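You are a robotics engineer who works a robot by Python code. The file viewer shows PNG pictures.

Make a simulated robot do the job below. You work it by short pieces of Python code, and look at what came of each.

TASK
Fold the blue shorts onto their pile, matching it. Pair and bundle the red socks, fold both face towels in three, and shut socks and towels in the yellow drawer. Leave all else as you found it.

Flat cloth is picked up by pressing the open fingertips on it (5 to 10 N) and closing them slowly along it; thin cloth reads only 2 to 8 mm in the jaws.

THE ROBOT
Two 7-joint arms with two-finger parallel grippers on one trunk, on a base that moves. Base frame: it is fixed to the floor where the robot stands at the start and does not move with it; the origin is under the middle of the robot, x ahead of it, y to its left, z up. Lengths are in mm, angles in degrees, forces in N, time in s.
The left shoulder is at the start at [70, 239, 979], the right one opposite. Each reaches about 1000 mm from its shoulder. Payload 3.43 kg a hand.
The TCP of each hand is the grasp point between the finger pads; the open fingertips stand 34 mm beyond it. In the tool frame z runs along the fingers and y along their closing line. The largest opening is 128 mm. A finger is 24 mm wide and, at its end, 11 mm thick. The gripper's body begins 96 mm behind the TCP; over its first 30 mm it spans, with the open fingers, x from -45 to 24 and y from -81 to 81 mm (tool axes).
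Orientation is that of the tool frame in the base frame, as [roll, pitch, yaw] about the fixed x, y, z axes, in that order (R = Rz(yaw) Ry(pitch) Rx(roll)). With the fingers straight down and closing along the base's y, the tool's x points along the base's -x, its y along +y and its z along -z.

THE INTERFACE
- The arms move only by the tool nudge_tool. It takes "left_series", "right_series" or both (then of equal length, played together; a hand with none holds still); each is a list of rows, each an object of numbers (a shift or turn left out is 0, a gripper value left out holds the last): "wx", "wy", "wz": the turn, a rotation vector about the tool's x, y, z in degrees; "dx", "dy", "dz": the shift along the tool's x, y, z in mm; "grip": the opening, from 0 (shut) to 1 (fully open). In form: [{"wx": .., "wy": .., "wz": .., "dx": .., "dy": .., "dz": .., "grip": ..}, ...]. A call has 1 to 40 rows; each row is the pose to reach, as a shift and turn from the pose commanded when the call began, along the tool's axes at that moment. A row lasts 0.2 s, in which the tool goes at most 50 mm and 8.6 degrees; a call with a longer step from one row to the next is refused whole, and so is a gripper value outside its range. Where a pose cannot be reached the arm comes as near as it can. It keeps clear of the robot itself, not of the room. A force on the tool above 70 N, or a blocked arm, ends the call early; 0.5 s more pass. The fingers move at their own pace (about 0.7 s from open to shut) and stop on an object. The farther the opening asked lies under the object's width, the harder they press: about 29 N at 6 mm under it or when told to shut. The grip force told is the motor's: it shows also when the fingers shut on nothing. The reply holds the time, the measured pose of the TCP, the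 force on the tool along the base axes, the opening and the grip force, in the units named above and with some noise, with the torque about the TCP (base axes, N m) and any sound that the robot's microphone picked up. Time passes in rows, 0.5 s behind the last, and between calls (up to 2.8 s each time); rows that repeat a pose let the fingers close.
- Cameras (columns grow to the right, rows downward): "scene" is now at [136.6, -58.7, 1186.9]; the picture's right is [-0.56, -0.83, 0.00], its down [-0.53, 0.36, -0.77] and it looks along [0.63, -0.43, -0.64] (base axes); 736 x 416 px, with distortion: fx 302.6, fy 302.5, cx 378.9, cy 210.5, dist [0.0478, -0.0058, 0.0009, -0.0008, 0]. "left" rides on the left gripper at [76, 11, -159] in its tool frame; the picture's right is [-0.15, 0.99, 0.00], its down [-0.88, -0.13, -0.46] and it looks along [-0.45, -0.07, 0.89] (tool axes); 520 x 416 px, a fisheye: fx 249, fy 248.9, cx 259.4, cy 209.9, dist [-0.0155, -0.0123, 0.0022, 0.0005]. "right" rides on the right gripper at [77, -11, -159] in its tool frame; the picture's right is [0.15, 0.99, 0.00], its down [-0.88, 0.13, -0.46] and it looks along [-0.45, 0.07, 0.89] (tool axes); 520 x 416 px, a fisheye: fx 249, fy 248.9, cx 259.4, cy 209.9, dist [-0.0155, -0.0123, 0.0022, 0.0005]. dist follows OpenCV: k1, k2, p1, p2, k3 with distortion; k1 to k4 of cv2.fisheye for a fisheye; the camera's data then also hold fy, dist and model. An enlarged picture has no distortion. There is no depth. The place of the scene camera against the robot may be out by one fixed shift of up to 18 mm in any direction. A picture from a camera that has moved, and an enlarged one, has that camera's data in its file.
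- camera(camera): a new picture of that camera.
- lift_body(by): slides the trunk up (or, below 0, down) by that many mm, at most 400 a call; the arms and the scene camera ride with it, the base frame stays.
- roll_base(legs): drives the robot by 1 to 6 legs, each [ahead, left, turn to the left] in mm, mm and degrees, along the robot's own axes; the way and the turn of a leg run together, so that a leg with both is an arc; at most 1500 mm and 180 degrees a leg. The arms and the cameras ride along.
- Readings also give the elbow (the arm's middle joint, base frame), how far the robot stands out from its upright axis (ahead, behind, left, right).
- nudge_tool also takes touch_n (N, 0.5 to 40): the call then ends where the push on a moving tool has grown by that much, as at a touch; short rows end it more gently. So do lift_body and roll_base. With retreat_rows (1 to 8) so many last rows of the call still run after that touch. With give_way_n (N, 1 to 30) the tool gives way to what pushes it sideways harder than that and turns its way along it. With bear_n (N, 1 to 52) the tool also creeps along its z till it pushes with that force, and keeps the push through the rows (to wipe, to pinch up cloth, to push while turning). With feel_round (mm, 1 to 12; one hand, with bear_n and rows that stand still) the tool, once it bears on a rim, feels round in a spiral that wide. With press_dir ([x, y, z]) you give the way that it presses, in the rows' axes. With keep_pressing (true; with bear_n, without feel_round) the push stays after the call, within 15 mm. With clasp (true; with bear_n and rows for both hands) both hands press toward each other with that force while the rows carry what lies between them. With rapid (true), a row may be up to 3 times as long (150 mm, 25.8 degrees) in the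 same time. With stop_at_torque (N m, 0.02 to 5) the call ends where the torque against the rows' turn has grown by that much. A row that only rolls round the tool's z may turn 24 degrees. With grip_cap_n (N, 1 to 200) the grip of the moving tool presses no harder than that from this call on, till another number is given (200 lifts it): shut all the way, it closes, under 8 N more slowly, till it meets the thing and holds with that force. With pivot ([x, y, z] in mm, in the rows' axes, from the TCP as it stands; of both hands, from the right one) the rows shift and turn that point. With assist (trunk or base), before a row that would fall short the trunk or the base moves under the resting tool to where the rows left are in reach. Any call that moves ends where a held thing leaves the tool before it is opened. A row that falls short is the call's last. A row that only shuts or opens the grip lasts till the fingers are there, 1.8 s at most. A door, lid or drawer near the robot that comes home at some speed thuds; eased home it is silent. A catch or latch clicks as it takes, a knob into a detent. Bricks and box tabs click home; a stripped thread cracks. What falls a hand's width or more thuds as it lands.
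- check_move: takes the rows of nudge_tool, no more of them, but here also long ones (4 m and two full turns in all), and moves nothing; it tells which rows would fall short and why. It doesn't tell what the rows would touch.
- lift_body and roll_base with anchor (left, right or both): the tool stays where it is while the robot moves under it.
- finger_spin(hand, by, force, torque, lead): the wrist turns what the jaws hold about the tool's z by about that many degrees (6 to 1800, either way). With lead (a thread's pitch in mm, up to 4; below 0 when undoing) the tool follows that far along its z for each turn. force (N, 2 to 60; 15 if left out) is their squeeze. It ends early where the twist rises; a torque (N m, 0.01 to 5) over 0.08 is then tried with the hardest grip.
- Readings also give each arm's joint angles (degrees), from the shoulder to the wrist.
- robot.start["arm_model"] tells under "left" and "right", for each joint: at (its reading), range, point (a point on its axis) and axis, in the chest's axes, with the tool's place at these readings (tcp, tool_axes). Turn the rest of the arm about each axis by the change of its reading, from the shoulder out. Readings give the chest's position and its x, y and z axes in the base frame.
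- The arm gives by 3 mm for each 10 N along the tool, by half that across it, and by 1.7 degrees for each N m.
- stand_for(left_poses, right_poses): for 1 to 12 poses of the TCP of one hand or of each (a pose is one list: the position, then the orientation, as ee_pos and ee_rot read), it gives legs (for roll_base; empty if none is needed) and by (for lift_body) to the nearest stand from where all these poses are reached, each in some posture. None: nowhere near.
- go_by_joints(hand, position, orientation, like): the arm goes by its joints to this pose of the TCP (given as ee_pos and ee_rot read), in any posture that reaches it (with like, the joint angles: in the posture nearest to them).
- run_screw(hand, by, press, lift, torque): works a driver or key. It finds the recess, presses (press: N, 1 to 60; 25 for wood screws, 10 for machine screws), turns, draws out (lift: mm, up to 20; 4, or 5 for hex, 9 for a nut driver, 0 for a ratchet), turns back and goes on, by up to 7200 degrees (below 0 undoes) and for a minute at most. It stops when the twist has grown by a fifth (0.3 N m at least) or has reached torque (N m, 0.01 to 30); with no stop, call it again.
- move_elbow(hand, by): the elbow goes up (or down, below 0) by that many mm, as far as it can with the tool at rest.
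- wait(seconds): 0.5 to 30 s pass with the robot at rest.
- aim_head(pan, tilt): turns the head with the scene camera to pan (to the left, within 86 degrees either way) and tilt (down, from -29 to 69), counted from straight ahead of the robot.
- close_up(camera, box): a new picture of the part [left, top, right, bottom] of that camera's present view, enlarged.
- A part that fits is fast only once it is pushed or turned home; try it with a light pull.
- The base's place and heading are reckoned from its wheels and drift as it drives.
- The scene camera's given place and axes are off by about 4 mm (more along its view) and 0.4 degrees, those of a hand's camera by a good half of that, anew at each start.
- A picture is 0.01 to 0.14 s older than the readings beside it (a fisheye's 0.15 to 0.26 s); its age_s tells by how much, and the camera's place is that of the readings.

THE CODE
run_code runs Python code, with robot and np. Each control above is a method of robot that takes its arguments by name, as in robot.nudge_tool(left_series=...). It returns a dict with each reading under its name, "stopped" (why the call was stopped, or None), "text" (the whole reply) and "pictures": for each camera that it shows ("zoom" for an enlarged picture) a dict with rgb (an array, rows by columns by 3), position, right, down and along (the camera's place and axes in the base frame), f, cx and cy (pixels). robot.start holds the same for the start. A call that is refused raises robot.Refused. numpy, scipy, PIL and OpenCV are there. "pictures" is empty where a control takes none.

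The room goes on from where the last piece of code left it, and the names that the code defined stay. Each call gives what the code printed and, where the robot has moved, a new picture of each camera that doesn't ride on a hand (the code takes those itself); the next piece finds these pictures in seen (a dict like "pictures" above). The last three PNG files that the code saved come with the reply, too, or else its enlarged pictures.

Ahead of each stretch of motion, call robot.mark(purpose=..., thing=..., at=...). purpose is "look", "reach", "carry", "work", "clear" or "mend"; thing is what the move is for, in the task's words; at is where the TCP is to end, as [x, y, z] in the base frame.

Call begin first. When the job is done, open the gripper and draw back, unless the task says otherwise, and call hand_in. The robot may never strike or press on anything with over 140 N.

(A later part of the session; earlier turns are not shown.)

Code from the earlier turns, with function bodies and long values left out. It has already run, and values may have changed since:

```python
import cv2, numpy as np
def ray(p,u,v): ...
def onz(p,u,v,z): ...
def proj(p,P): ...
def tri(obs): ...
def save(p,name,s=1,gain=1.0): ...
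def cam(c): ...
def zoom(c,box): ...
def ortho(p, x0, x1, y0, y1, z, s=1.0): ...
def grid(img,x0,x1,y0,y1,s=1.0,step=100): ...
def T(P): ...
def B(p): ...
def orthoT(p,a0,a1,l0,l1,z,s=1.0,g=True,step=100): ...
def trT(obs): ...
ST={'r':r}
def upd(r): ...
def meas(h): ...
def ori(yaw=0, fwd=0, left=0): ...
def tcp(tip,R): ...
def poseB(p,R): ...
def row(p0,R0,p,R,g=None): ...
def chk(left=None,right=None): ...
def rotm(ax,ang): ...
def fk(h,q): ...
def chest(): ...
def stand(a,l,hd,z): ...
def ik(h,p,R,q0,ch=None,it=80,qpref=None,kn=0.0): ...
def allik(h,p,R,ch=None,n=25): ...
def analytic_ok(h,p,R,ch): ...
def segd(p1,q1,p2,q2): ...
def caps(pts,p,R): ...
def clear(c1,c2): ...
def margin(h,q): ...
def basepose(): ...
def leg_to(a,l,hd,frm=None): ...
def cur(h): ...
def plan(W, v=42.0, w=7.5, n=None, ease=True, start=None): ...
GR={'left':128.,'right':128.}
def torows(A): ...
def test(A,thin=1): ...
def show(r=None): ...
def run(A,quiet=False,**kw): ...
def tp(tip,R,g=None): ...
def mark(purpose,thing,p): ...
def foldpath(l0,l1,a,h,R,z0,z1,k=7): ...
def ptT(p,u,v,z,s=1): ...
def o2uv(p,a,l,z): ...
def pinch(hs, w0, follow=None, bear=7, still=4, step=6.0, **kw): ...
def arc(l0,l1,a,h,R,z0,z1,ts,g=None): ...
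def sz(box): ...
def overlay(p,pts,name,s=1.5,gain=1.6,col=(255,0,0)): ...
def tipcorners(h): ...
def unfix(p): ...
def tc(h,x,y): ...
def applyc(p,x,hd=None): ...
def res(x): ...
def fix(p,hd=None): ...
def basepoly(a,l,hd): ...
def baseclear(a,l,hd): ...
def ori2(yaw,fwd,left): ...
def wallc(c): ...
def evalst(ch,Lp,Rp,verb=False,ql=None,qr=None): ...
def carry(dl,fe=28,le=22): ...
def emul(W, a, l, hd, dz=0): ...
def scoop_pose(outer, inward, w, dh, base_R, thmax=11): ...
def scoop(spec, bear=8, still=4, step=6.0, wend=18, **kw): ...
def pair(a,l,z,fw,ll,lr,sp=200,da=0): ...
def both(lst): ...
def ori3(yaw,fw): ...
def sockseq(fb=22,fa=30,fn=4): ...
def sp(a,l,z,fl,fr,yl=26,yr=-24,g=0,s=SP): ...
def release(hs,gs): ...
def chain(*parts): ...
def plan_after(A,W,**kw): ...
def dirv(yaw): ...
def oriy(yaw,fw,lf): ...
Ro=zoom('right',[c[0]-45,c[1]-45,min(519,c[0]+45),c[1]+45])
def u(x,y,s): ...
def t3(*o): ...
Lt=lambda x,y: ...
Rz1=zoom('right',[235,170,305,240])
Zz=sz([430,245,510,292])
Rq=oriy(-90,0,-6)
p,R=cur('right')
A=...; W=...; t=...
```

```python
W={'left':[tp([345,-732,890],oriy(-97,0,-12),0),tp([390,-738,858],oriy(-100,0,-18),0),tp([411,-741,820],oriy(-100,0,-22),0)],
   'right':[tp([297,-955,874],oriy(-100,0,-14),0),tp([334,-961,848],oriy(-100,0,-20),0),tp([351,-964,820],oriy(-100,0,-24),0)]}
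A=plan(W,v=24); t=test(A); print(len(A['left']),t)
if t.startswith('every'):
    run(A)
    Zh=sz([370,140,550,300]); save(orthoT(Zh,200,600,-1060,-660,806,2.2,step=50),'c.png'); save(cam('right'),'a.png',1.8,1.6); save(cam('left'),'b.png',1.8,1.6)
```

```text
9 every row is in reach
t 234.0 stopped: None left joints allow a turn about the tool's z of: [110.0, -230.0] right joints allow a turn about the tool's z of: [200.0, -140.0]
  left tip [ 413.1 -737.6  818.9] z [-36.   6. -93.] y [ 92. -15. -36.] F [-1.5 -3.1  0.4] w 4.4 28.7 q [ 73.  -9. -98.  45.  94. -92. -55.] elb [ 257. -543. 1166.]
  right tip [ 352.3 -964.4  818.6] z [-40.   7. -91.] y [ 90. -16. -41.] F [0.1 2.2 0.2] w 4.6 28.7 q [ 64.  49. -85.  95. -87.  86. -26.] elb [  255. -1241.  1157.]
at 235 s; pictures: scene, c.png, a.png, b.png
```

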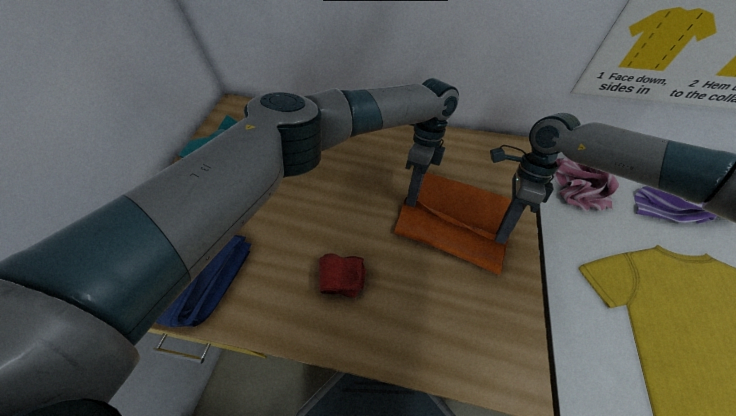

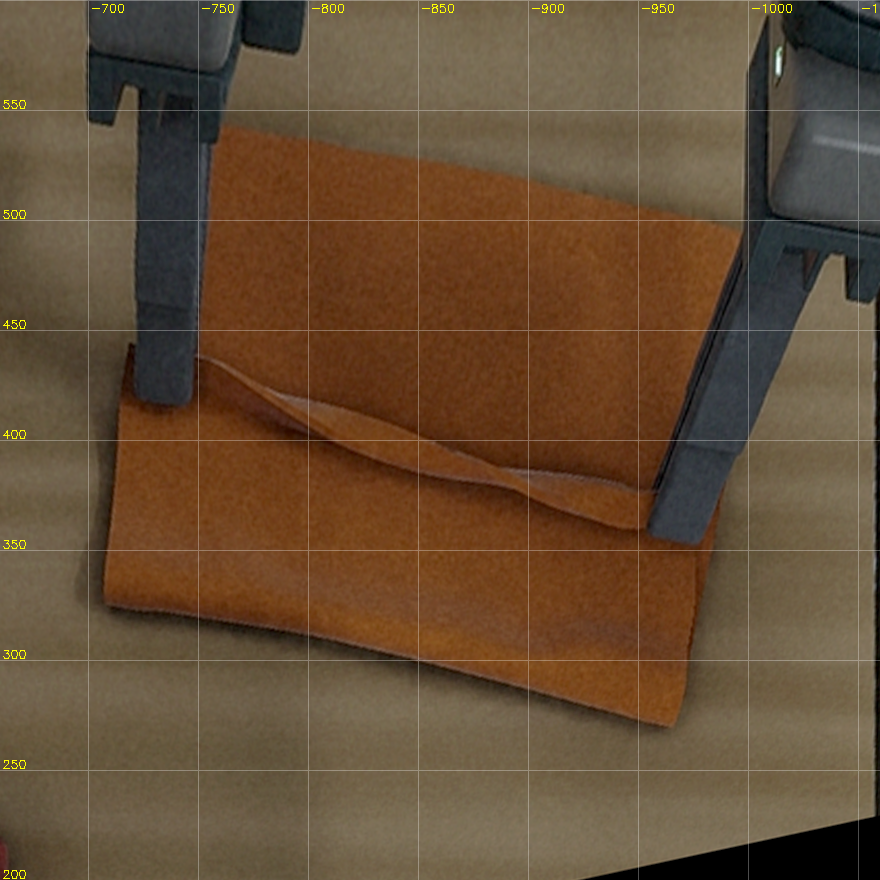

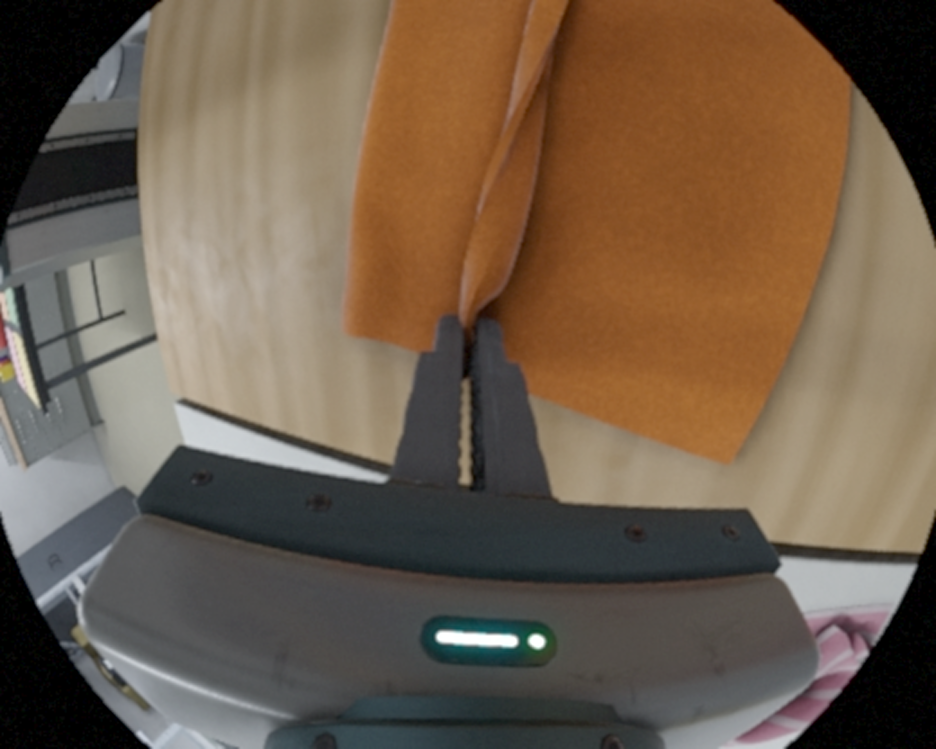

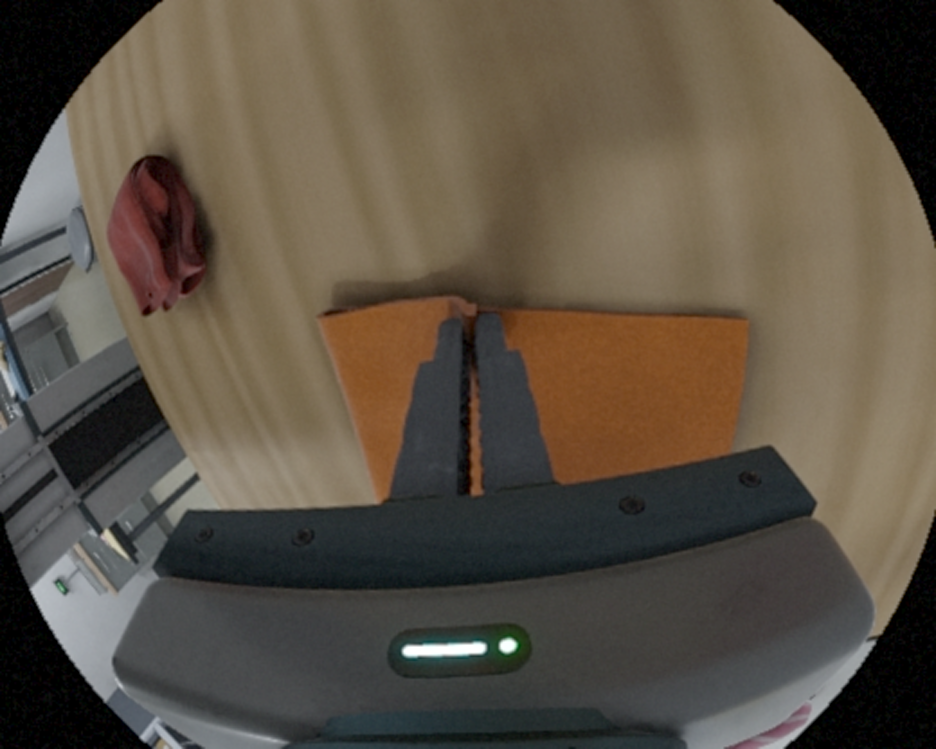

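```python
uF=np.array([0.983,-0.185,0])
RbLf=oriy(-100,24,0); RbRf=oriy(-100,0,0)
pl,Rl=scoop_pose([546.5,-770,801+5+4.5],-uF,34,1.2,RbLf); pr,Rr=scoop_pose([504,-997,801+4.5],-uF,34,1.2,RbRf)
A0={}
for h in ('left','right'):
    p,R=cur(h); A0[h]=[(p+[0,0,-3],R,14),(p+uF*2+[0,0,-3],R,24),(p+uF*14+[0,0,-2],R,None),(p+uF*30+[0,0,3],R,None)]
W={'left':[tp([480,-752,850],oriy(-100,12,-10),34),(pl+[0,0,22],Rl,34)],'right':[tp([425,-980,850],oriy(-100,0,-12),34),(pr+[0,0,22],Rr,34)]}
A=chain(A0,plan_after(A0,W,v=30))
ql,Rql=scoop_pose(np.array([546.5,-770,804])-uF*20,-uF,14,1.2,RbLf)
t=test({'left':A['left']+[(pl+[0,0,-6],Rl,None),(ql,Rql,None)],'right':A['right']+[(pr+[0,0,-6],Rr,None)]*2}); print(len(A['left']),t)
if t.startswith('every'):
    mark('reach','orange face towel',pl); run(A)
    Lh=cam('left');Rh=cam('right')
    save(orthoT(sz([370,140,550,300]),200,600,-1060,-660,804,2.2,step=50),'c.png'); save(Rh,'a.png',1.8,1.6); save(Lh,'b.png',1.8,1.6)
```

```text
11 every row is in reach
t 241.6 stopped: None left joints allow a turn about the tool's z of: [90.0, -250.0] right joints allow a turn about the tool's z of: [200.0, -140.0]
  left tip [ 532.9 -761.5  833.3] z [ -9. -39. -92.] y [ 99. -17.  -3.] F [-0.3  0.2 -0.3] w 31.5 0.1 q [ 72.  -4. -86.  36.  98. -72. -74.] elb [ 255. -514. 1160.]
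  right tip [ 488.5 -995.8  825.3] z [  -4.    0. -100.] y [ 98. -17.  -4.] F [-0.3 -0.1  0.1] w 31.7 0.0 q [  68.   49.  -86.   89. -103.   79.  -28.] elb [  267. -1235.  1179.]
at 242 s; pictures: scene, c.png, a.png, b.png
```

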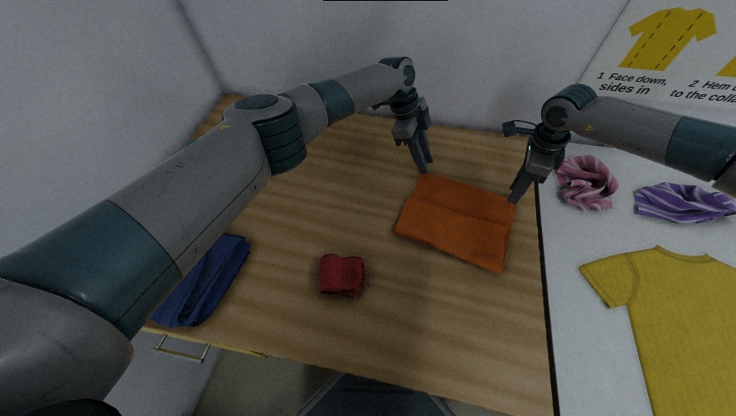

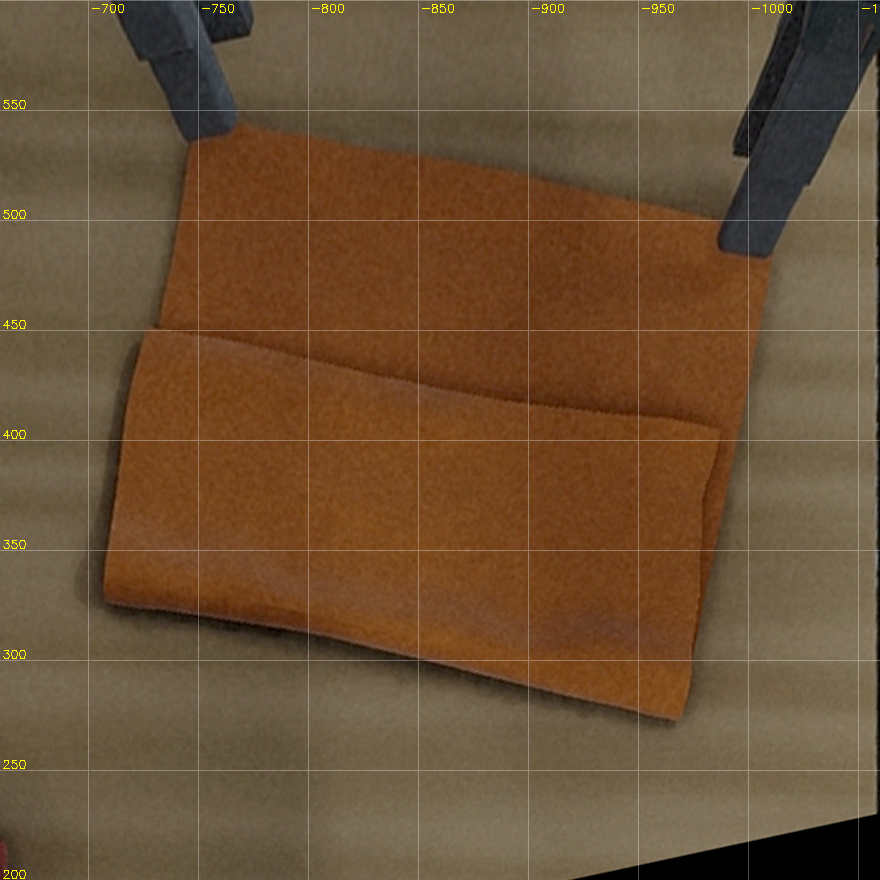

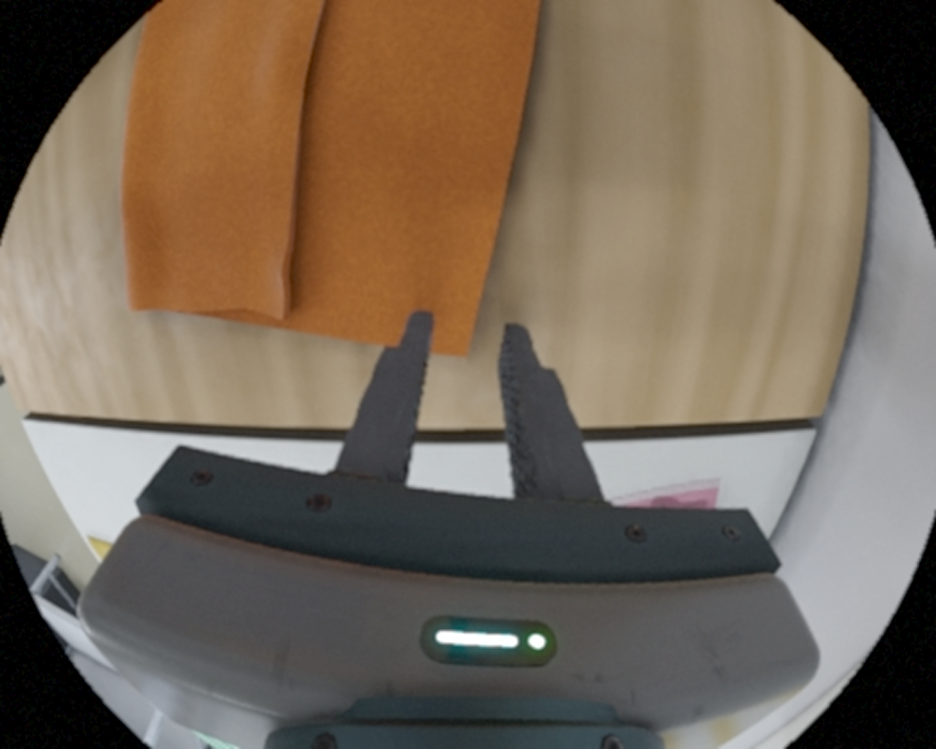

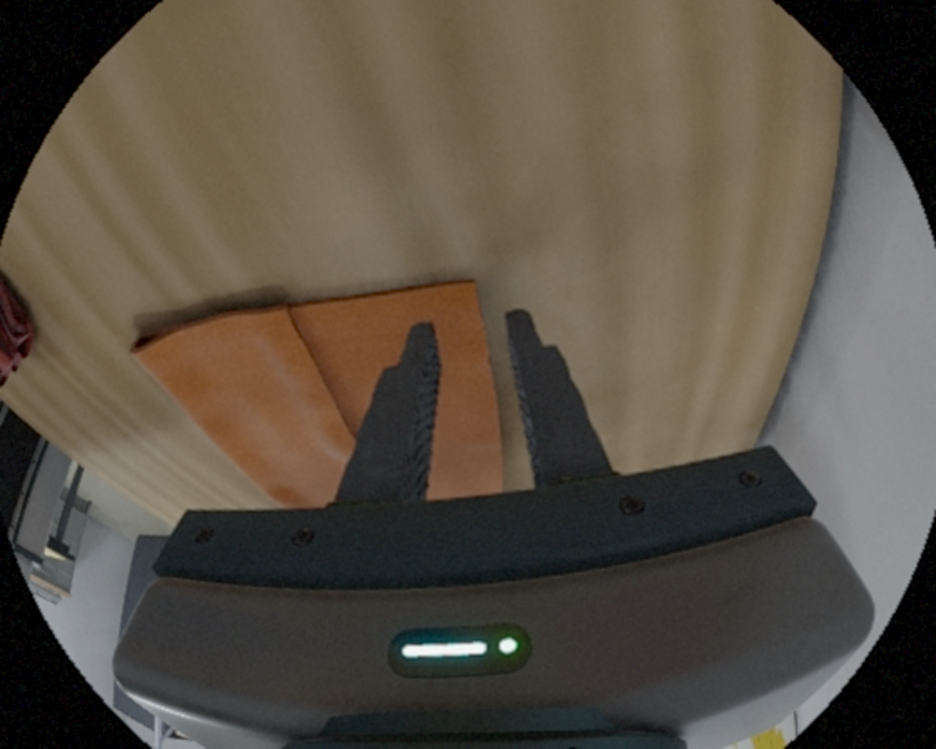

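```python
FL=ptT(Lh,475,281,803,1.8); FR=ptT(Rh,468,355,803,1.8); print(FL,FR)
vF=np.array([0.185,0.983,0])
oL=FL+uF*4-vF*21; oR=FR+uF*4+vF*16
pl,Rl=scoop_pose([oL[0],oL[1],801+5+3.5],-uF,34,1.2,RbLf); pr,Rr=scoop_pose([oR[0],oR[1],801+4],-uF,34,1.2,RbRf)
GR.update(left=30,right=30)
run(plan({'left':[(pl,Rl,34)],'right':[(pr,Rr,34)]},v=16),quiet=True)
mark('work','orange face towel',pl+[-170,30,12])
scoop({'left':(-uF,34,1.2,RbLf),'right':(-uF,34,1.2,RbRf)},bear=7,still=3,step=7,wend=14)
save(zoom('right',[190,120,330,232]),'a.png',1.2,1.6); save(zoom('left',[190,120,330,232]),'b.png',1.2,1.6)
```

```text
[ 539.7 -754.   803. ] [  488.4 -1013.5   803. ]
t 245.0 stopped: None left joints allow a turn about the tool's z of: [90.0, -250.0] right joints allow a turn about the tool's z of: [200.0, -140.0]
  left tip [ 514.9 -768.9  807.3] z [-14. -39. -91.] y [ 98. -17.  -7.] F [ 2.1 -0.6  6.4] w 3.8 7.7 q [ 69.  -6. -85.  33.  97. -73. -76.] elb [ 250. -528. 1144.]
  right tip [ 468.3 -994.5  802.5] z [  -8.    2. -100.] y [ 98. -18.  -9.] F [ 2.  -0.2  7.7] w 4.8 29.1 q [  66.   48.  -86.   89. -101.   78.  -29.] elb [  263. -1235.  1167.]
at 245 s; pictures: scene, a.png, b.png
```

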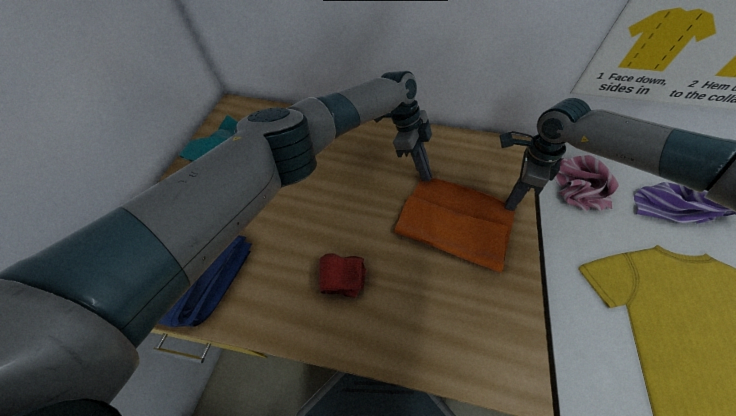

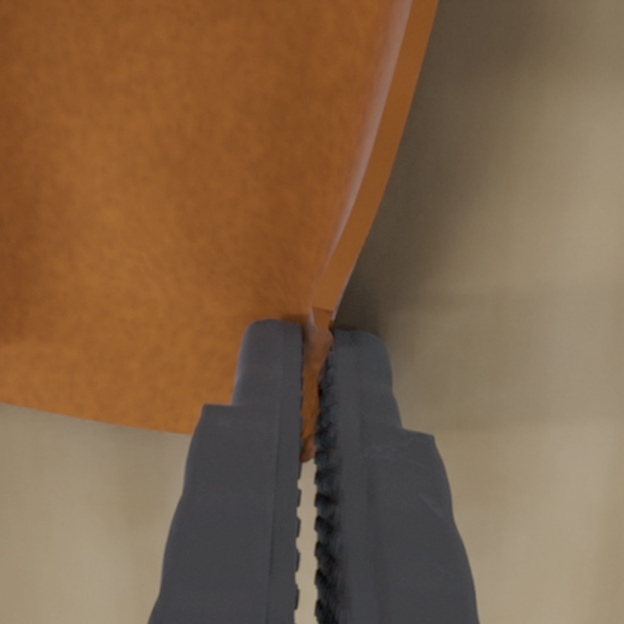

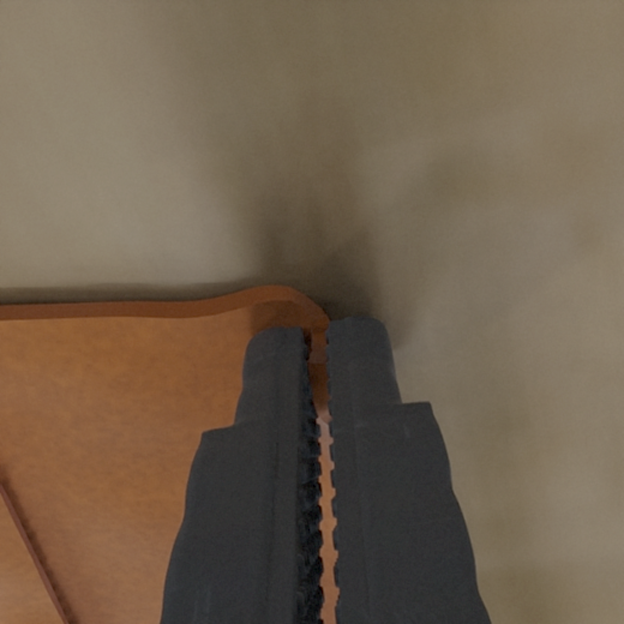

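```python
tl=meas('left')[0]+34*meas('left')[1][:,2]; tr=meas('right')[0]+34*meas('right')[1][:,2]
def leanu(R,deg,uv): return rotm(np.cross([0,0,-1.],uv),np.radians(deg))@R   # fingertips lean toward uv
print(leanu(RbRf,20,uF)[:,2])
W={'left':[],'right':[]}
for d,z,ln in [(10,835,-4),(42,868,2),(85,880,8),(132,862,15),(163,824,22)]:
    W['left'].append(tp([*(tl-uF*d)[:2],z+3],leanu(RbLf,ln,uF),0)); W['right'].append(tp([*(tr-uF*d)[:2],z],leanu(RbRf,ln,uF),0))
A=plan(W,v=26); t=test(A); print(len(A['left']),t)
if t.startswith('every'):
    run(A)
    save(orthoT(sz([370,140,550,300]),200,600,-1060,-660,808,2.2,step=50),'c.png'); save(cam('right'),'a.png',1.8,1.6); save(cam('left'),'b.png',1.8,1.6)
```

```text
[ 0.3 -0.1 -0.9]
12 every row is in reach
t 248.6 stopped: None left joints allow a turn about the tool's z of: [220.0, -250.0] right joints allow a turn about the tool's z of: [200.0, -220.0]
  left tip [ 352.7 -738.4  823.1] z [ 26. -46. -85.] y [ 92. -16.  37.] F [ 0.2 -0.6  0.2] w 3.1 6.4 q [ 63.  26. -94. 109.  52. -53. -26.] elb [ 165. -300. 1106.]
  right tip [ 306.9 -964.8  822.1] z [ 36.  -7. -93.] y [ 92. -16.  37.] F [0.1 0.8 0.4] w 4.0 28.7 q [  56.   55.  -95.  137. -149.   90.   17.] elb [  213. -1277.  1137.]
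at 249 s; pictures: scene, c.png, a.png, b.png
```

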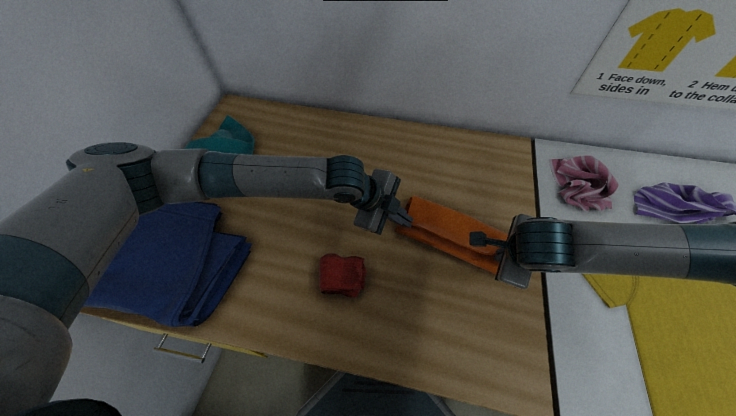

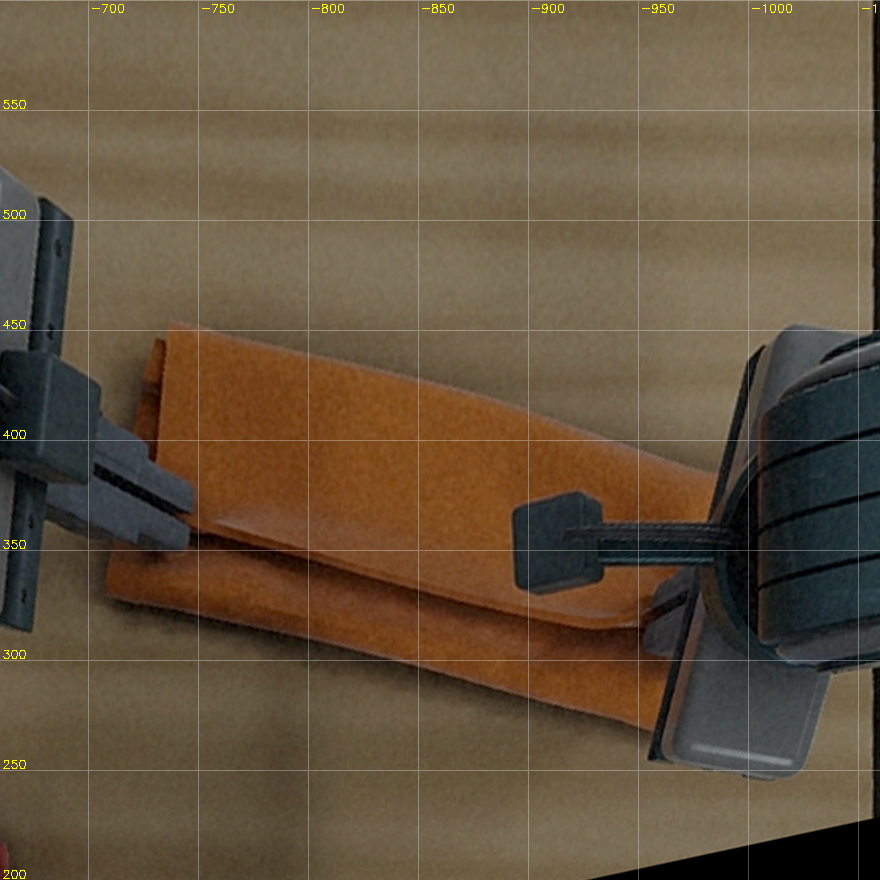

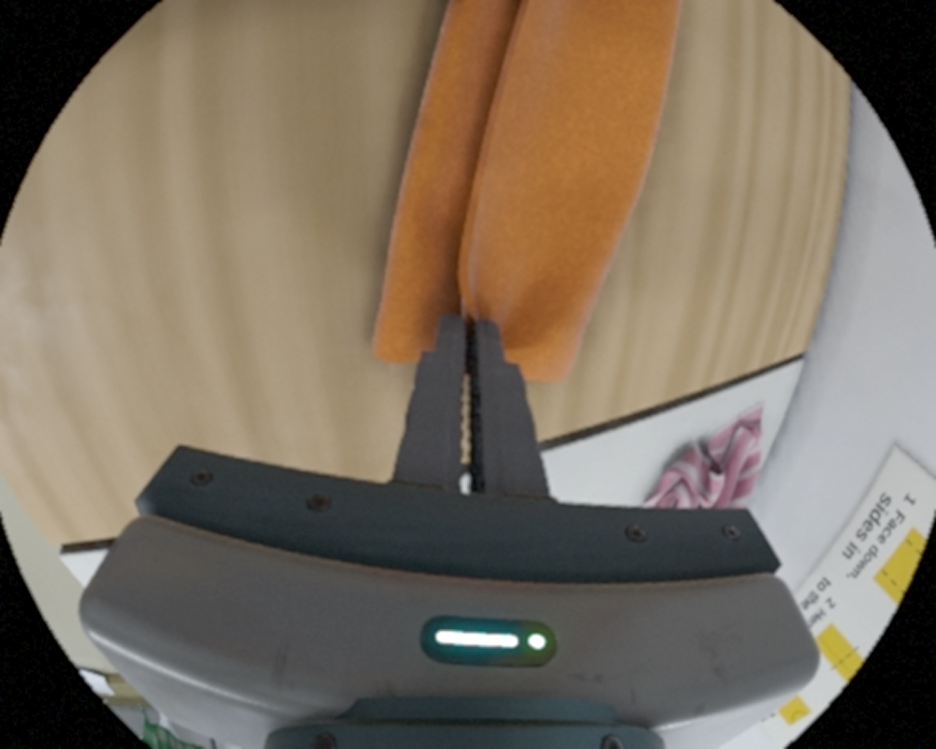

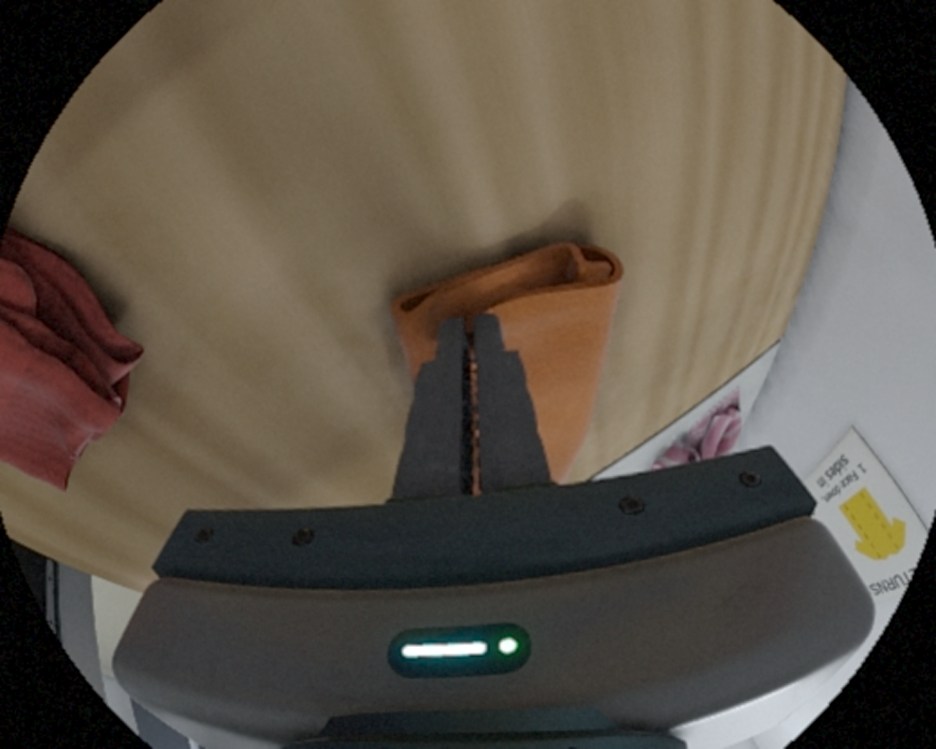

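```python
A0={}
for h,d in (('left',7),('right',5)):
    p,R=cur(h); p=p-uF*d; A0[h]=[(p,R,0),(p+[0,0,-2],R,14),(p-uF*2+[0,0,-2],R,24),(p-uF*13+[0,0,1],R,None),(p-uF*26+[0,0,12],R,None)]
W={'left':[tp([330,-690,900],oriy(-80,15,12),30),tp([380,-480,1020],oriy(-30,15,5),44),tp([450,-260,1020],oriy(20,30,0),56)],
   'right':[tp([300,-945,880],oriy(-85,0,10),30),tp([340,-860,980],oriy(-35,10,5),44),tp([380,-680,1000],oriy(20,22,0),56)]}
A=chain(A0,plan_after(A0,W)); t=test(A); print(len(A['left']),t,np.array(evalst(chest(),W['left'],W['right'],True)))
if t.startswith('every'):
    mark('clear','orange face towel',[450,-260,1050]); run(A)
    save(orthoT(sz([370,140,550,300]),200,600,-1060,-660,810,2.2,step=50),'c.png')
    Lq=cam('left');Rq_=cam('right'); save(Lq,'a.png',1.8,1.6); save(Rq_,'b.png',1.8,1.6)
```

```text
[ 65.  25. -84. 119.  56. -82.   1.] 0 [  56.   56.  -77.  136. -125.   91.   -7.] 0 131 222 [ 181. -304. 1127.] [  211. -1285.  1148.]
[ 73.  43. -69. 117.  71. -93.  28.] 0 [  83.   42.  -90.  131. -108.   94.  -46.] 0 214 115 [ 117. -197. 1203.] [  311. -1190.  1248.]
[ 58.  52. -49. 105.  51. -89.  49.] 0 [  93.   21. -101.  119. -114.   80.  -88.] 0 244 75 [  35. -157. 1158.] [  359. -1039.  1308.]
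26 every row is in reach [  0.  131.3   7.5  74.8]
t 255.2 stopped: None left joints allow a turn about the tool's z of: [240.0, -160.0] right joints allow a turn about the tool's z of: [280.0, -90.0]
  left tip [ 446.7 -261.  1018.8] z [ 46.  18. -87.] y [-35.  94.   1.] F [ 0.3 -0.6  0.8] w 52.7 0.1 q [ 71.  57. -69. 106.  56. -81.  57.] elb [  29. -139. 1217.]
  right tip [ 378.3 -680.   996.2] z [ 35.  12. -93.] y [-35.  94.  -1.] F [ 0.4 -0.3 -0.1] w 52.9 0.1 q [  89.   22.  -96.  120. -116.   86.  -90.] elb [  358. -1043.  1278.]
at 255 s; pictures: scene, c.png, a.png, b.png
```

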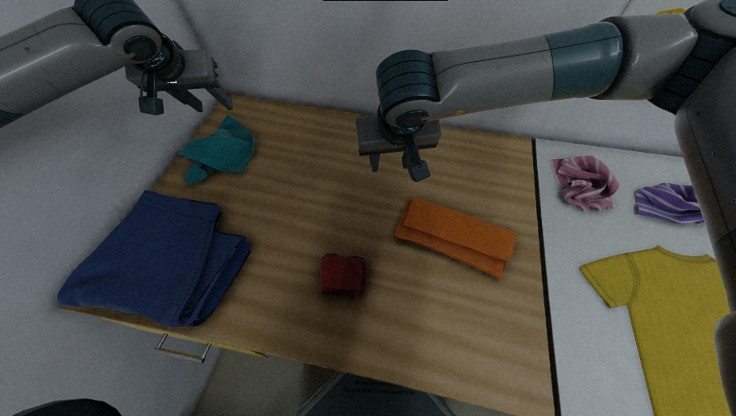

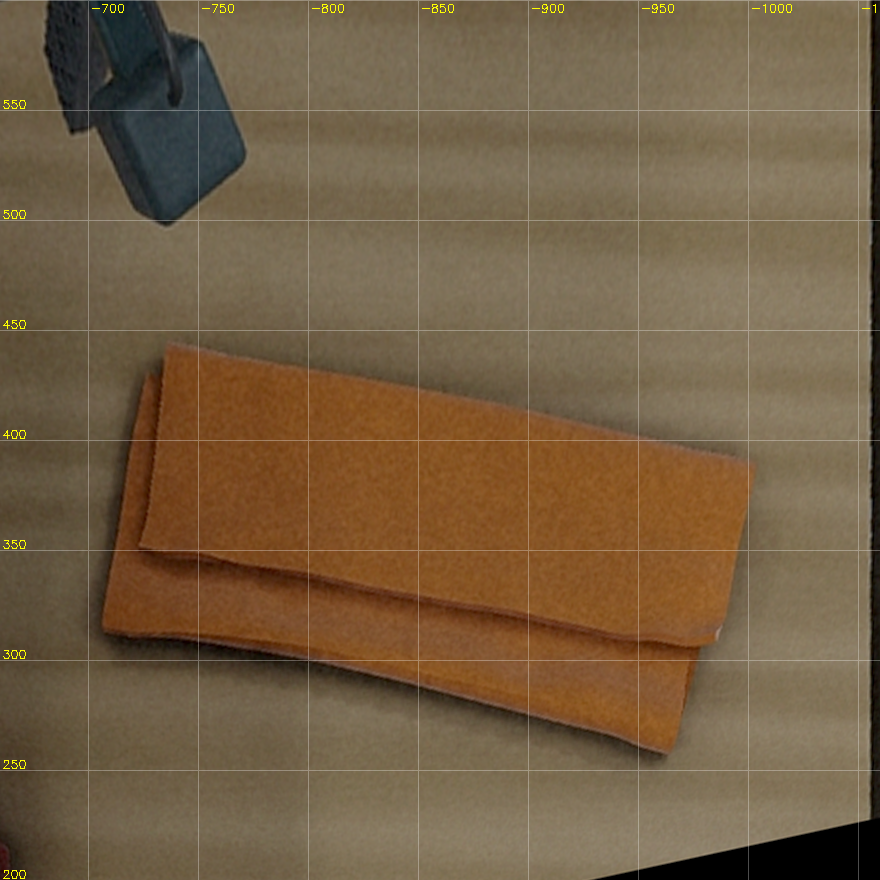

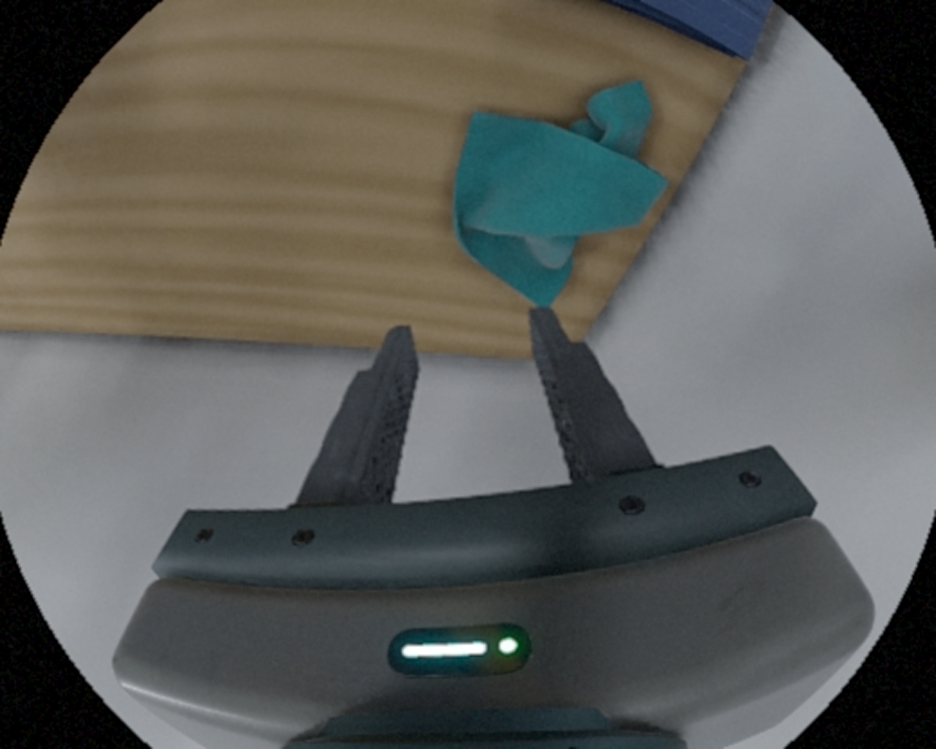

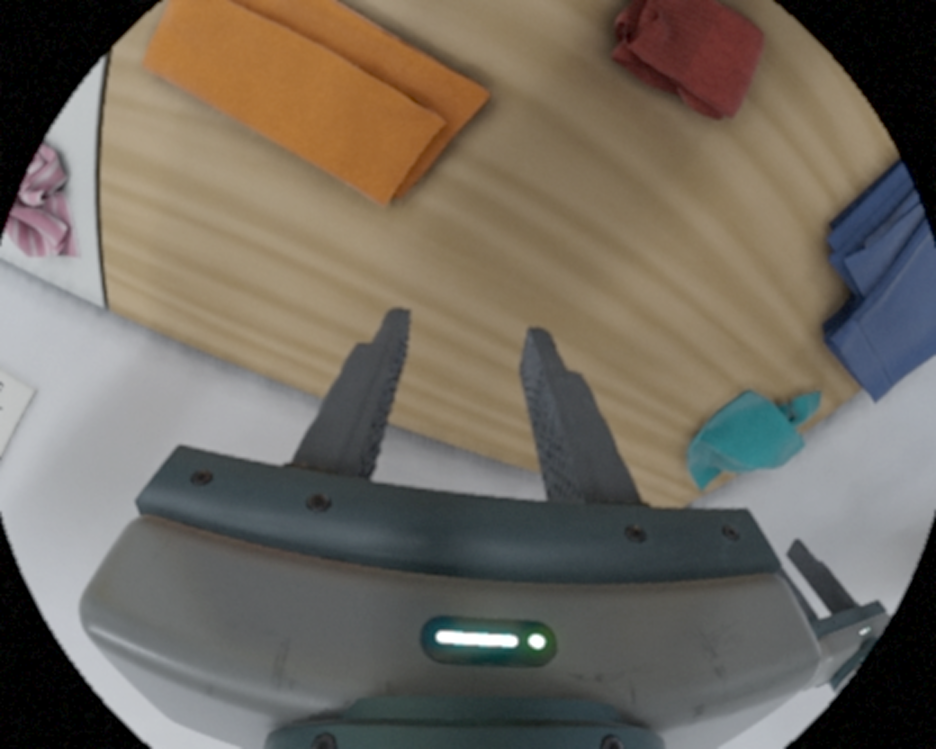

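```python
Lt1=zoom('left',[240,35,385,180]); St1=sz([172,105,272,195]); c=proj(Rq_,B([500,-160,830]))[0]; Rt1=zoom('right',[c[0]-42,c[1]-42,c[0]+42,c[1]+42])
save(Lt1,'a.png',2,1.7); save(St1,'b.png',2,1.8); save(Rt1,'c.png',2,1.6)
```

```text
at 255 s; pictures: a.png, b.png, c.png
```

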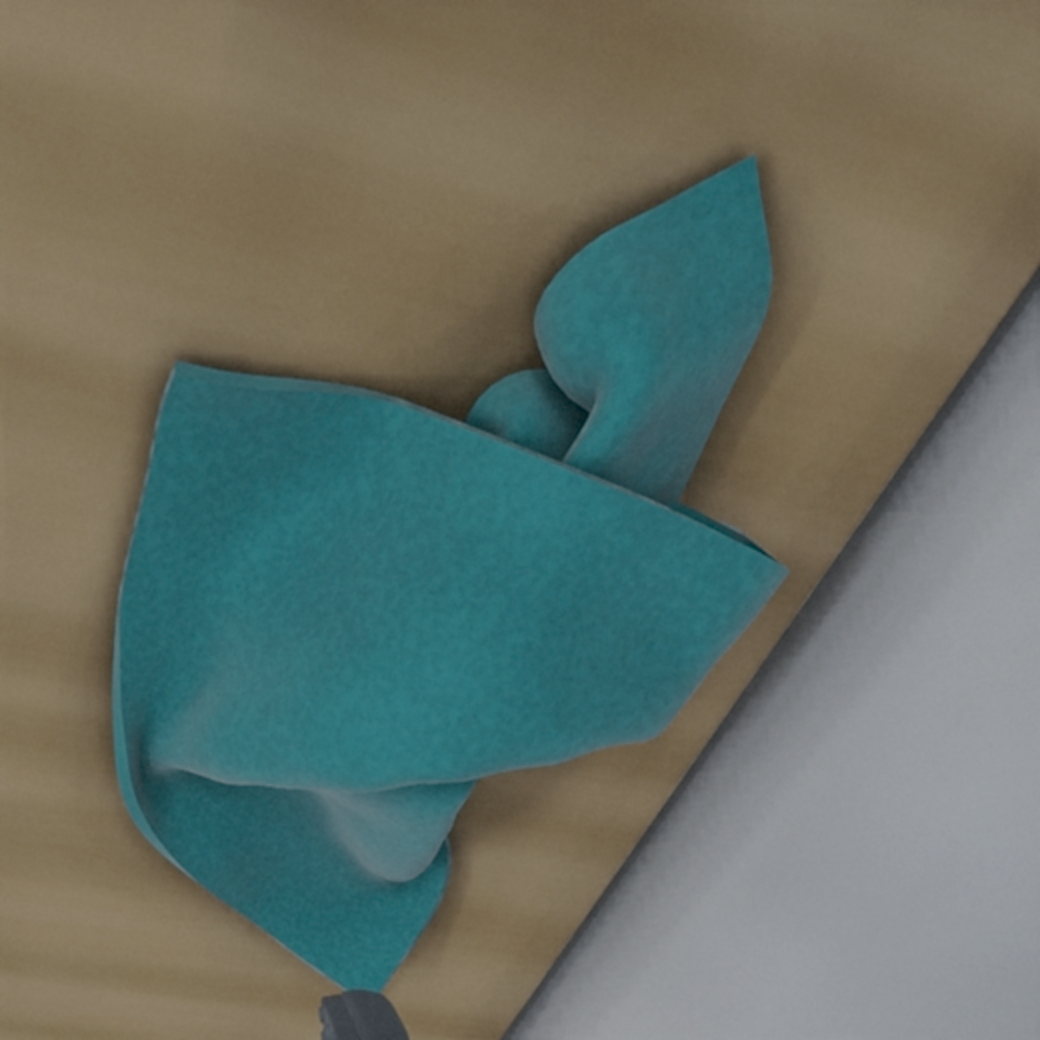

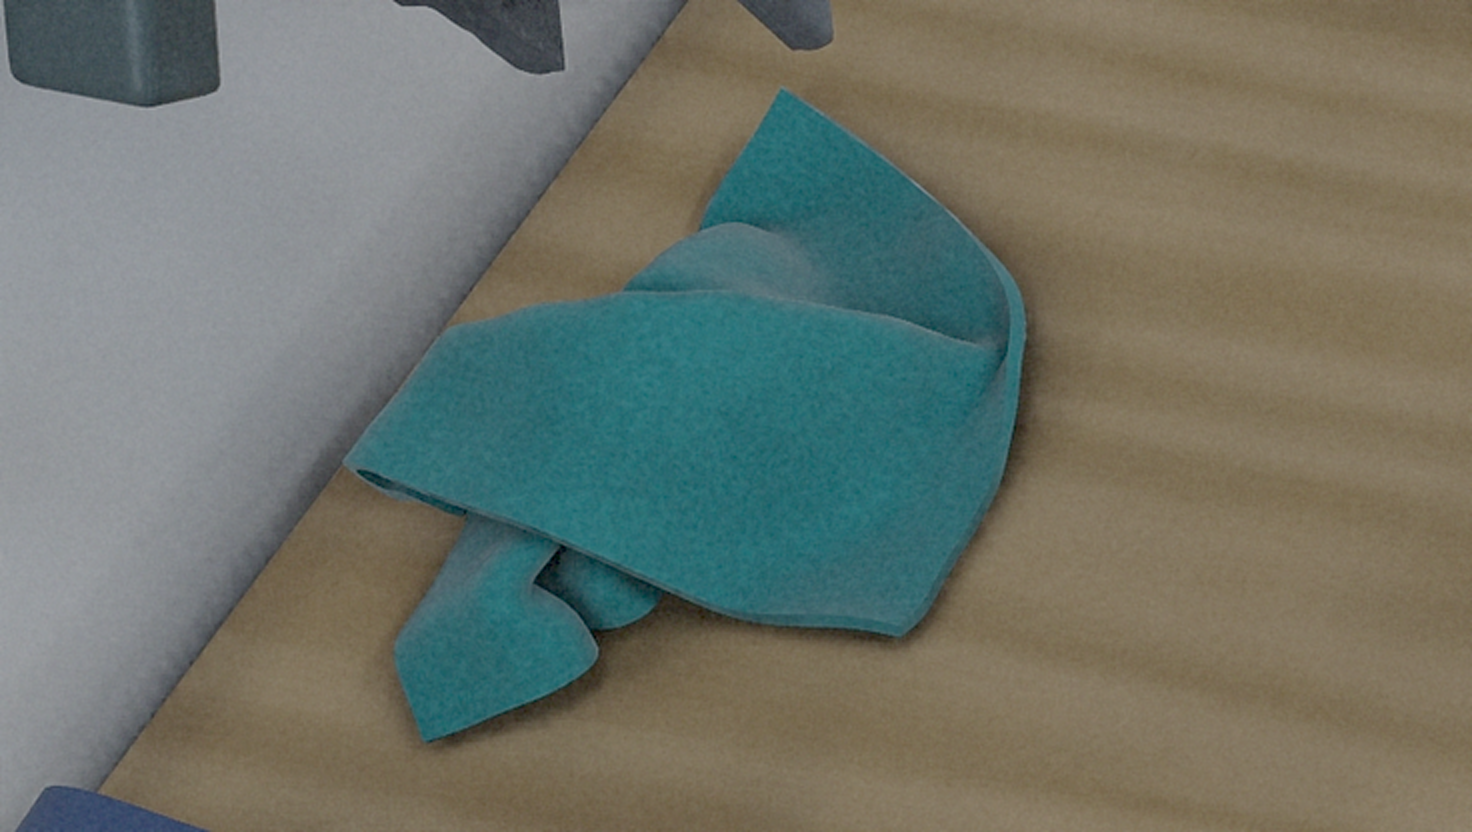

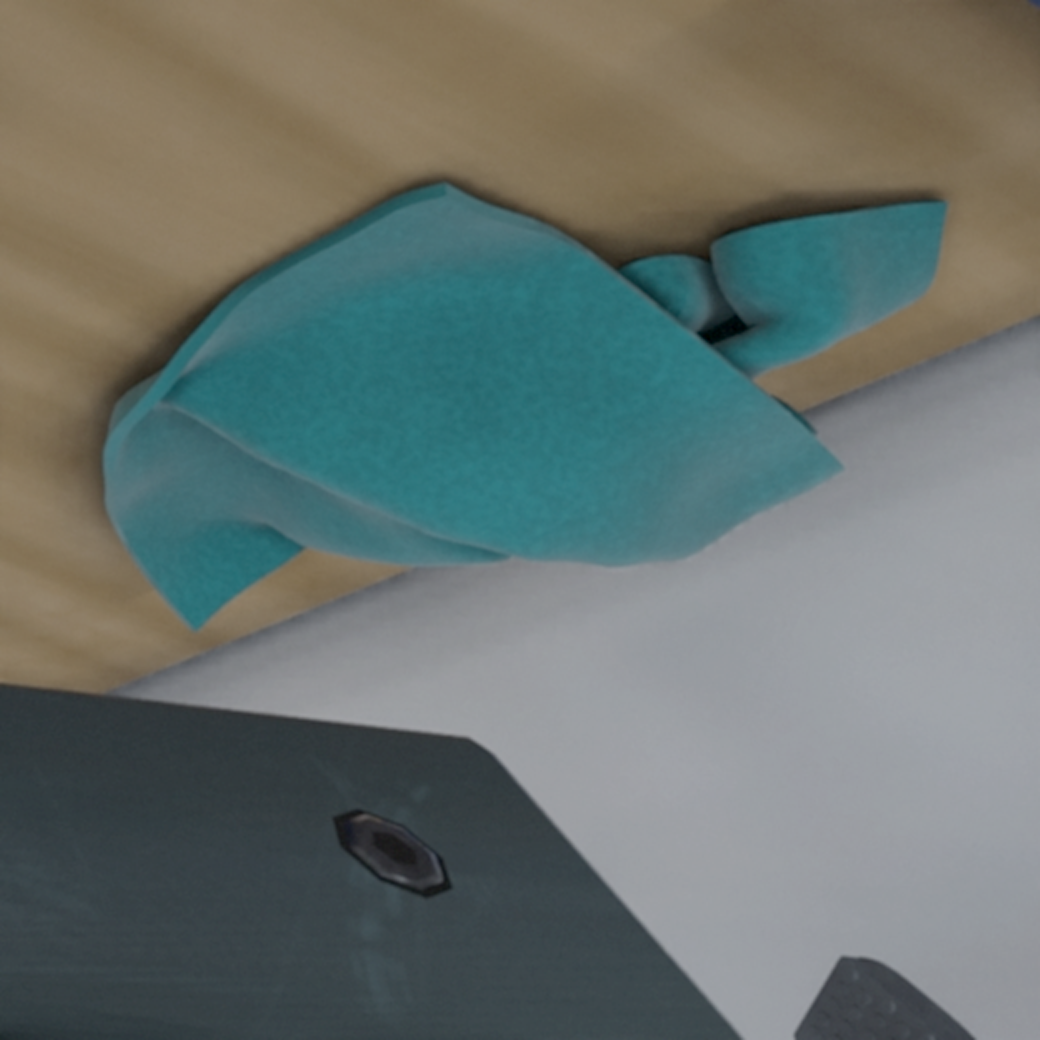

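```python
D1=t3((Lt1,177,362,2),(St1,901,634,2),(Rt1,445,184,2)); print('D1',D1)
D2=t3((Lt1,372,1003,2),(St1,782,89,2),(Rt1,197,631,2),(Ro,544,756,1.8),Lt(880,856)); print('D2',D2, t3((Lt1,372,1003,2),(Rt1,197,631,2)))
print('left fold',t3((Lt1,789,569,2),(St1,344,462,2),(Rt1,843,467,2)))
print('D3',t3((Lt1,754,155,2),(St1,426,742,2),(Rt1,946,203,2)))
print('crease',t3((Lt1,155,768,2),(St1,995,350,2),(Rt1,163,400,2)))
for z in (803,815,830):
    print(z,'D2 edges',[ptT(Lt1,*q,z,2) for q in [(372,1003),(445,895),(250,922),(150,838)]],[ptT(Rt1,*q,z,2) for q in [(197,631),(303,548),(130,550),(105,480)]])
print('D1 edges',[ptT(Lt1,*q,804,2) for q in [(177,362),(150,450),(122,590),(270,378),(380,393)]])
```

```text
D1 (array([ 423.2, -242. ,  803.5]), [2.7, 3.3, 1.9])
D2 (array([ 619.6, -113.4,  830.8]), [2.4, 4.6, 1.0, 1.1, 1.8]) (array([ 617.8, -115. ,  830.3]), [0.5, 0.5])
left fold (array([426. , -69.5, 839.3]), [2.4, 3.0, 1.3])
D3 (array([ 355.1, -118.7,  802.9]), [3.0, 2.5, 2.0])
crease (array([ 539.9, -220.4,  808.4]), [1.2, 2.9, 1.7])
803 D2 edges [array([645. , -98.8, 803. ]), array([581.3, -93.3, 803. ]), array([ 606.9, -166. ,  803. ]), array([ 572.3, -214.7,  803. ])] [array([650.6, -60.4, 803. ]), array([582.6, -87.8, 803. ]), array([ 619.4, -138. ,  803. ]), array([ 589. , -187.9,  803. ])]
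815 D2 edges [array([ 632.7, -106. ,  815. ]), array([ 571.2, -100.7,  815. ]), array([ 595.9, -170.9,  815. ]), array([ 562.5, -217.9,  815. ])] [array([636.6, -84.1, 815. ]), array([ 571. , -110.5,  815. ]), array([ 606.4, -158.9,  815. ]), array([ 577.1, -207.1,  815. ])]
830 D2 edges [array([ 617.4, -115. ,  830. ]), array([ 558.6, -110. ,  830. ]), array([ 582.2, -177. ,  830. ]), array([ 550.3, -221.9,  830. ])] [array([ 619. , -113.6,  830. ]), array([ 556.4, -138.9,  830. ]), array([ 590.3, -185.1,  830. ]), array([ 562.3, -231.1,  830. ])]
D1 edges [array([ 420.1, -242.4,  804. ]), array([ 442.2, -244.5,  804. ]), array([ 482., -244.,  804.]), array([ 419. , -217.6,  804. ]), array([ 416.8, -187.6,  804. ])]
at 255 s; pictures: none, as the robot has not moved
```

```python
show()
p=cam('scene'); save(p,'s.png',2)
```

```text
t 255.2 stopped: None left joints allow a turn about the tool's z of: [240.0, -160.0] right joints allow a turn about the tool's z of: [280.0, -90.0]
  left tip [ 446.7 -261.  1018.8] z [ 46.  18. -87.] y [-35.  94.   1.] F [ 0.3 -0.6  0.8] w 52.7 0.1 q [ 71.  57. -69. 106.  56. -81.  57.] elb [  29. -139. 1217.]
  right tip [ 378.3 -680.   996.2] z [ 35.  12. -93.] y [-35.  94.  -1.] F [ 0.4 -0.3 -0.1] w 52.9 0.1 q [  89.   22.  -96.  120. -116.   86.  -90.] elb [  358. -1043.  1278.]
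at 255 s; pictures: s.png
```

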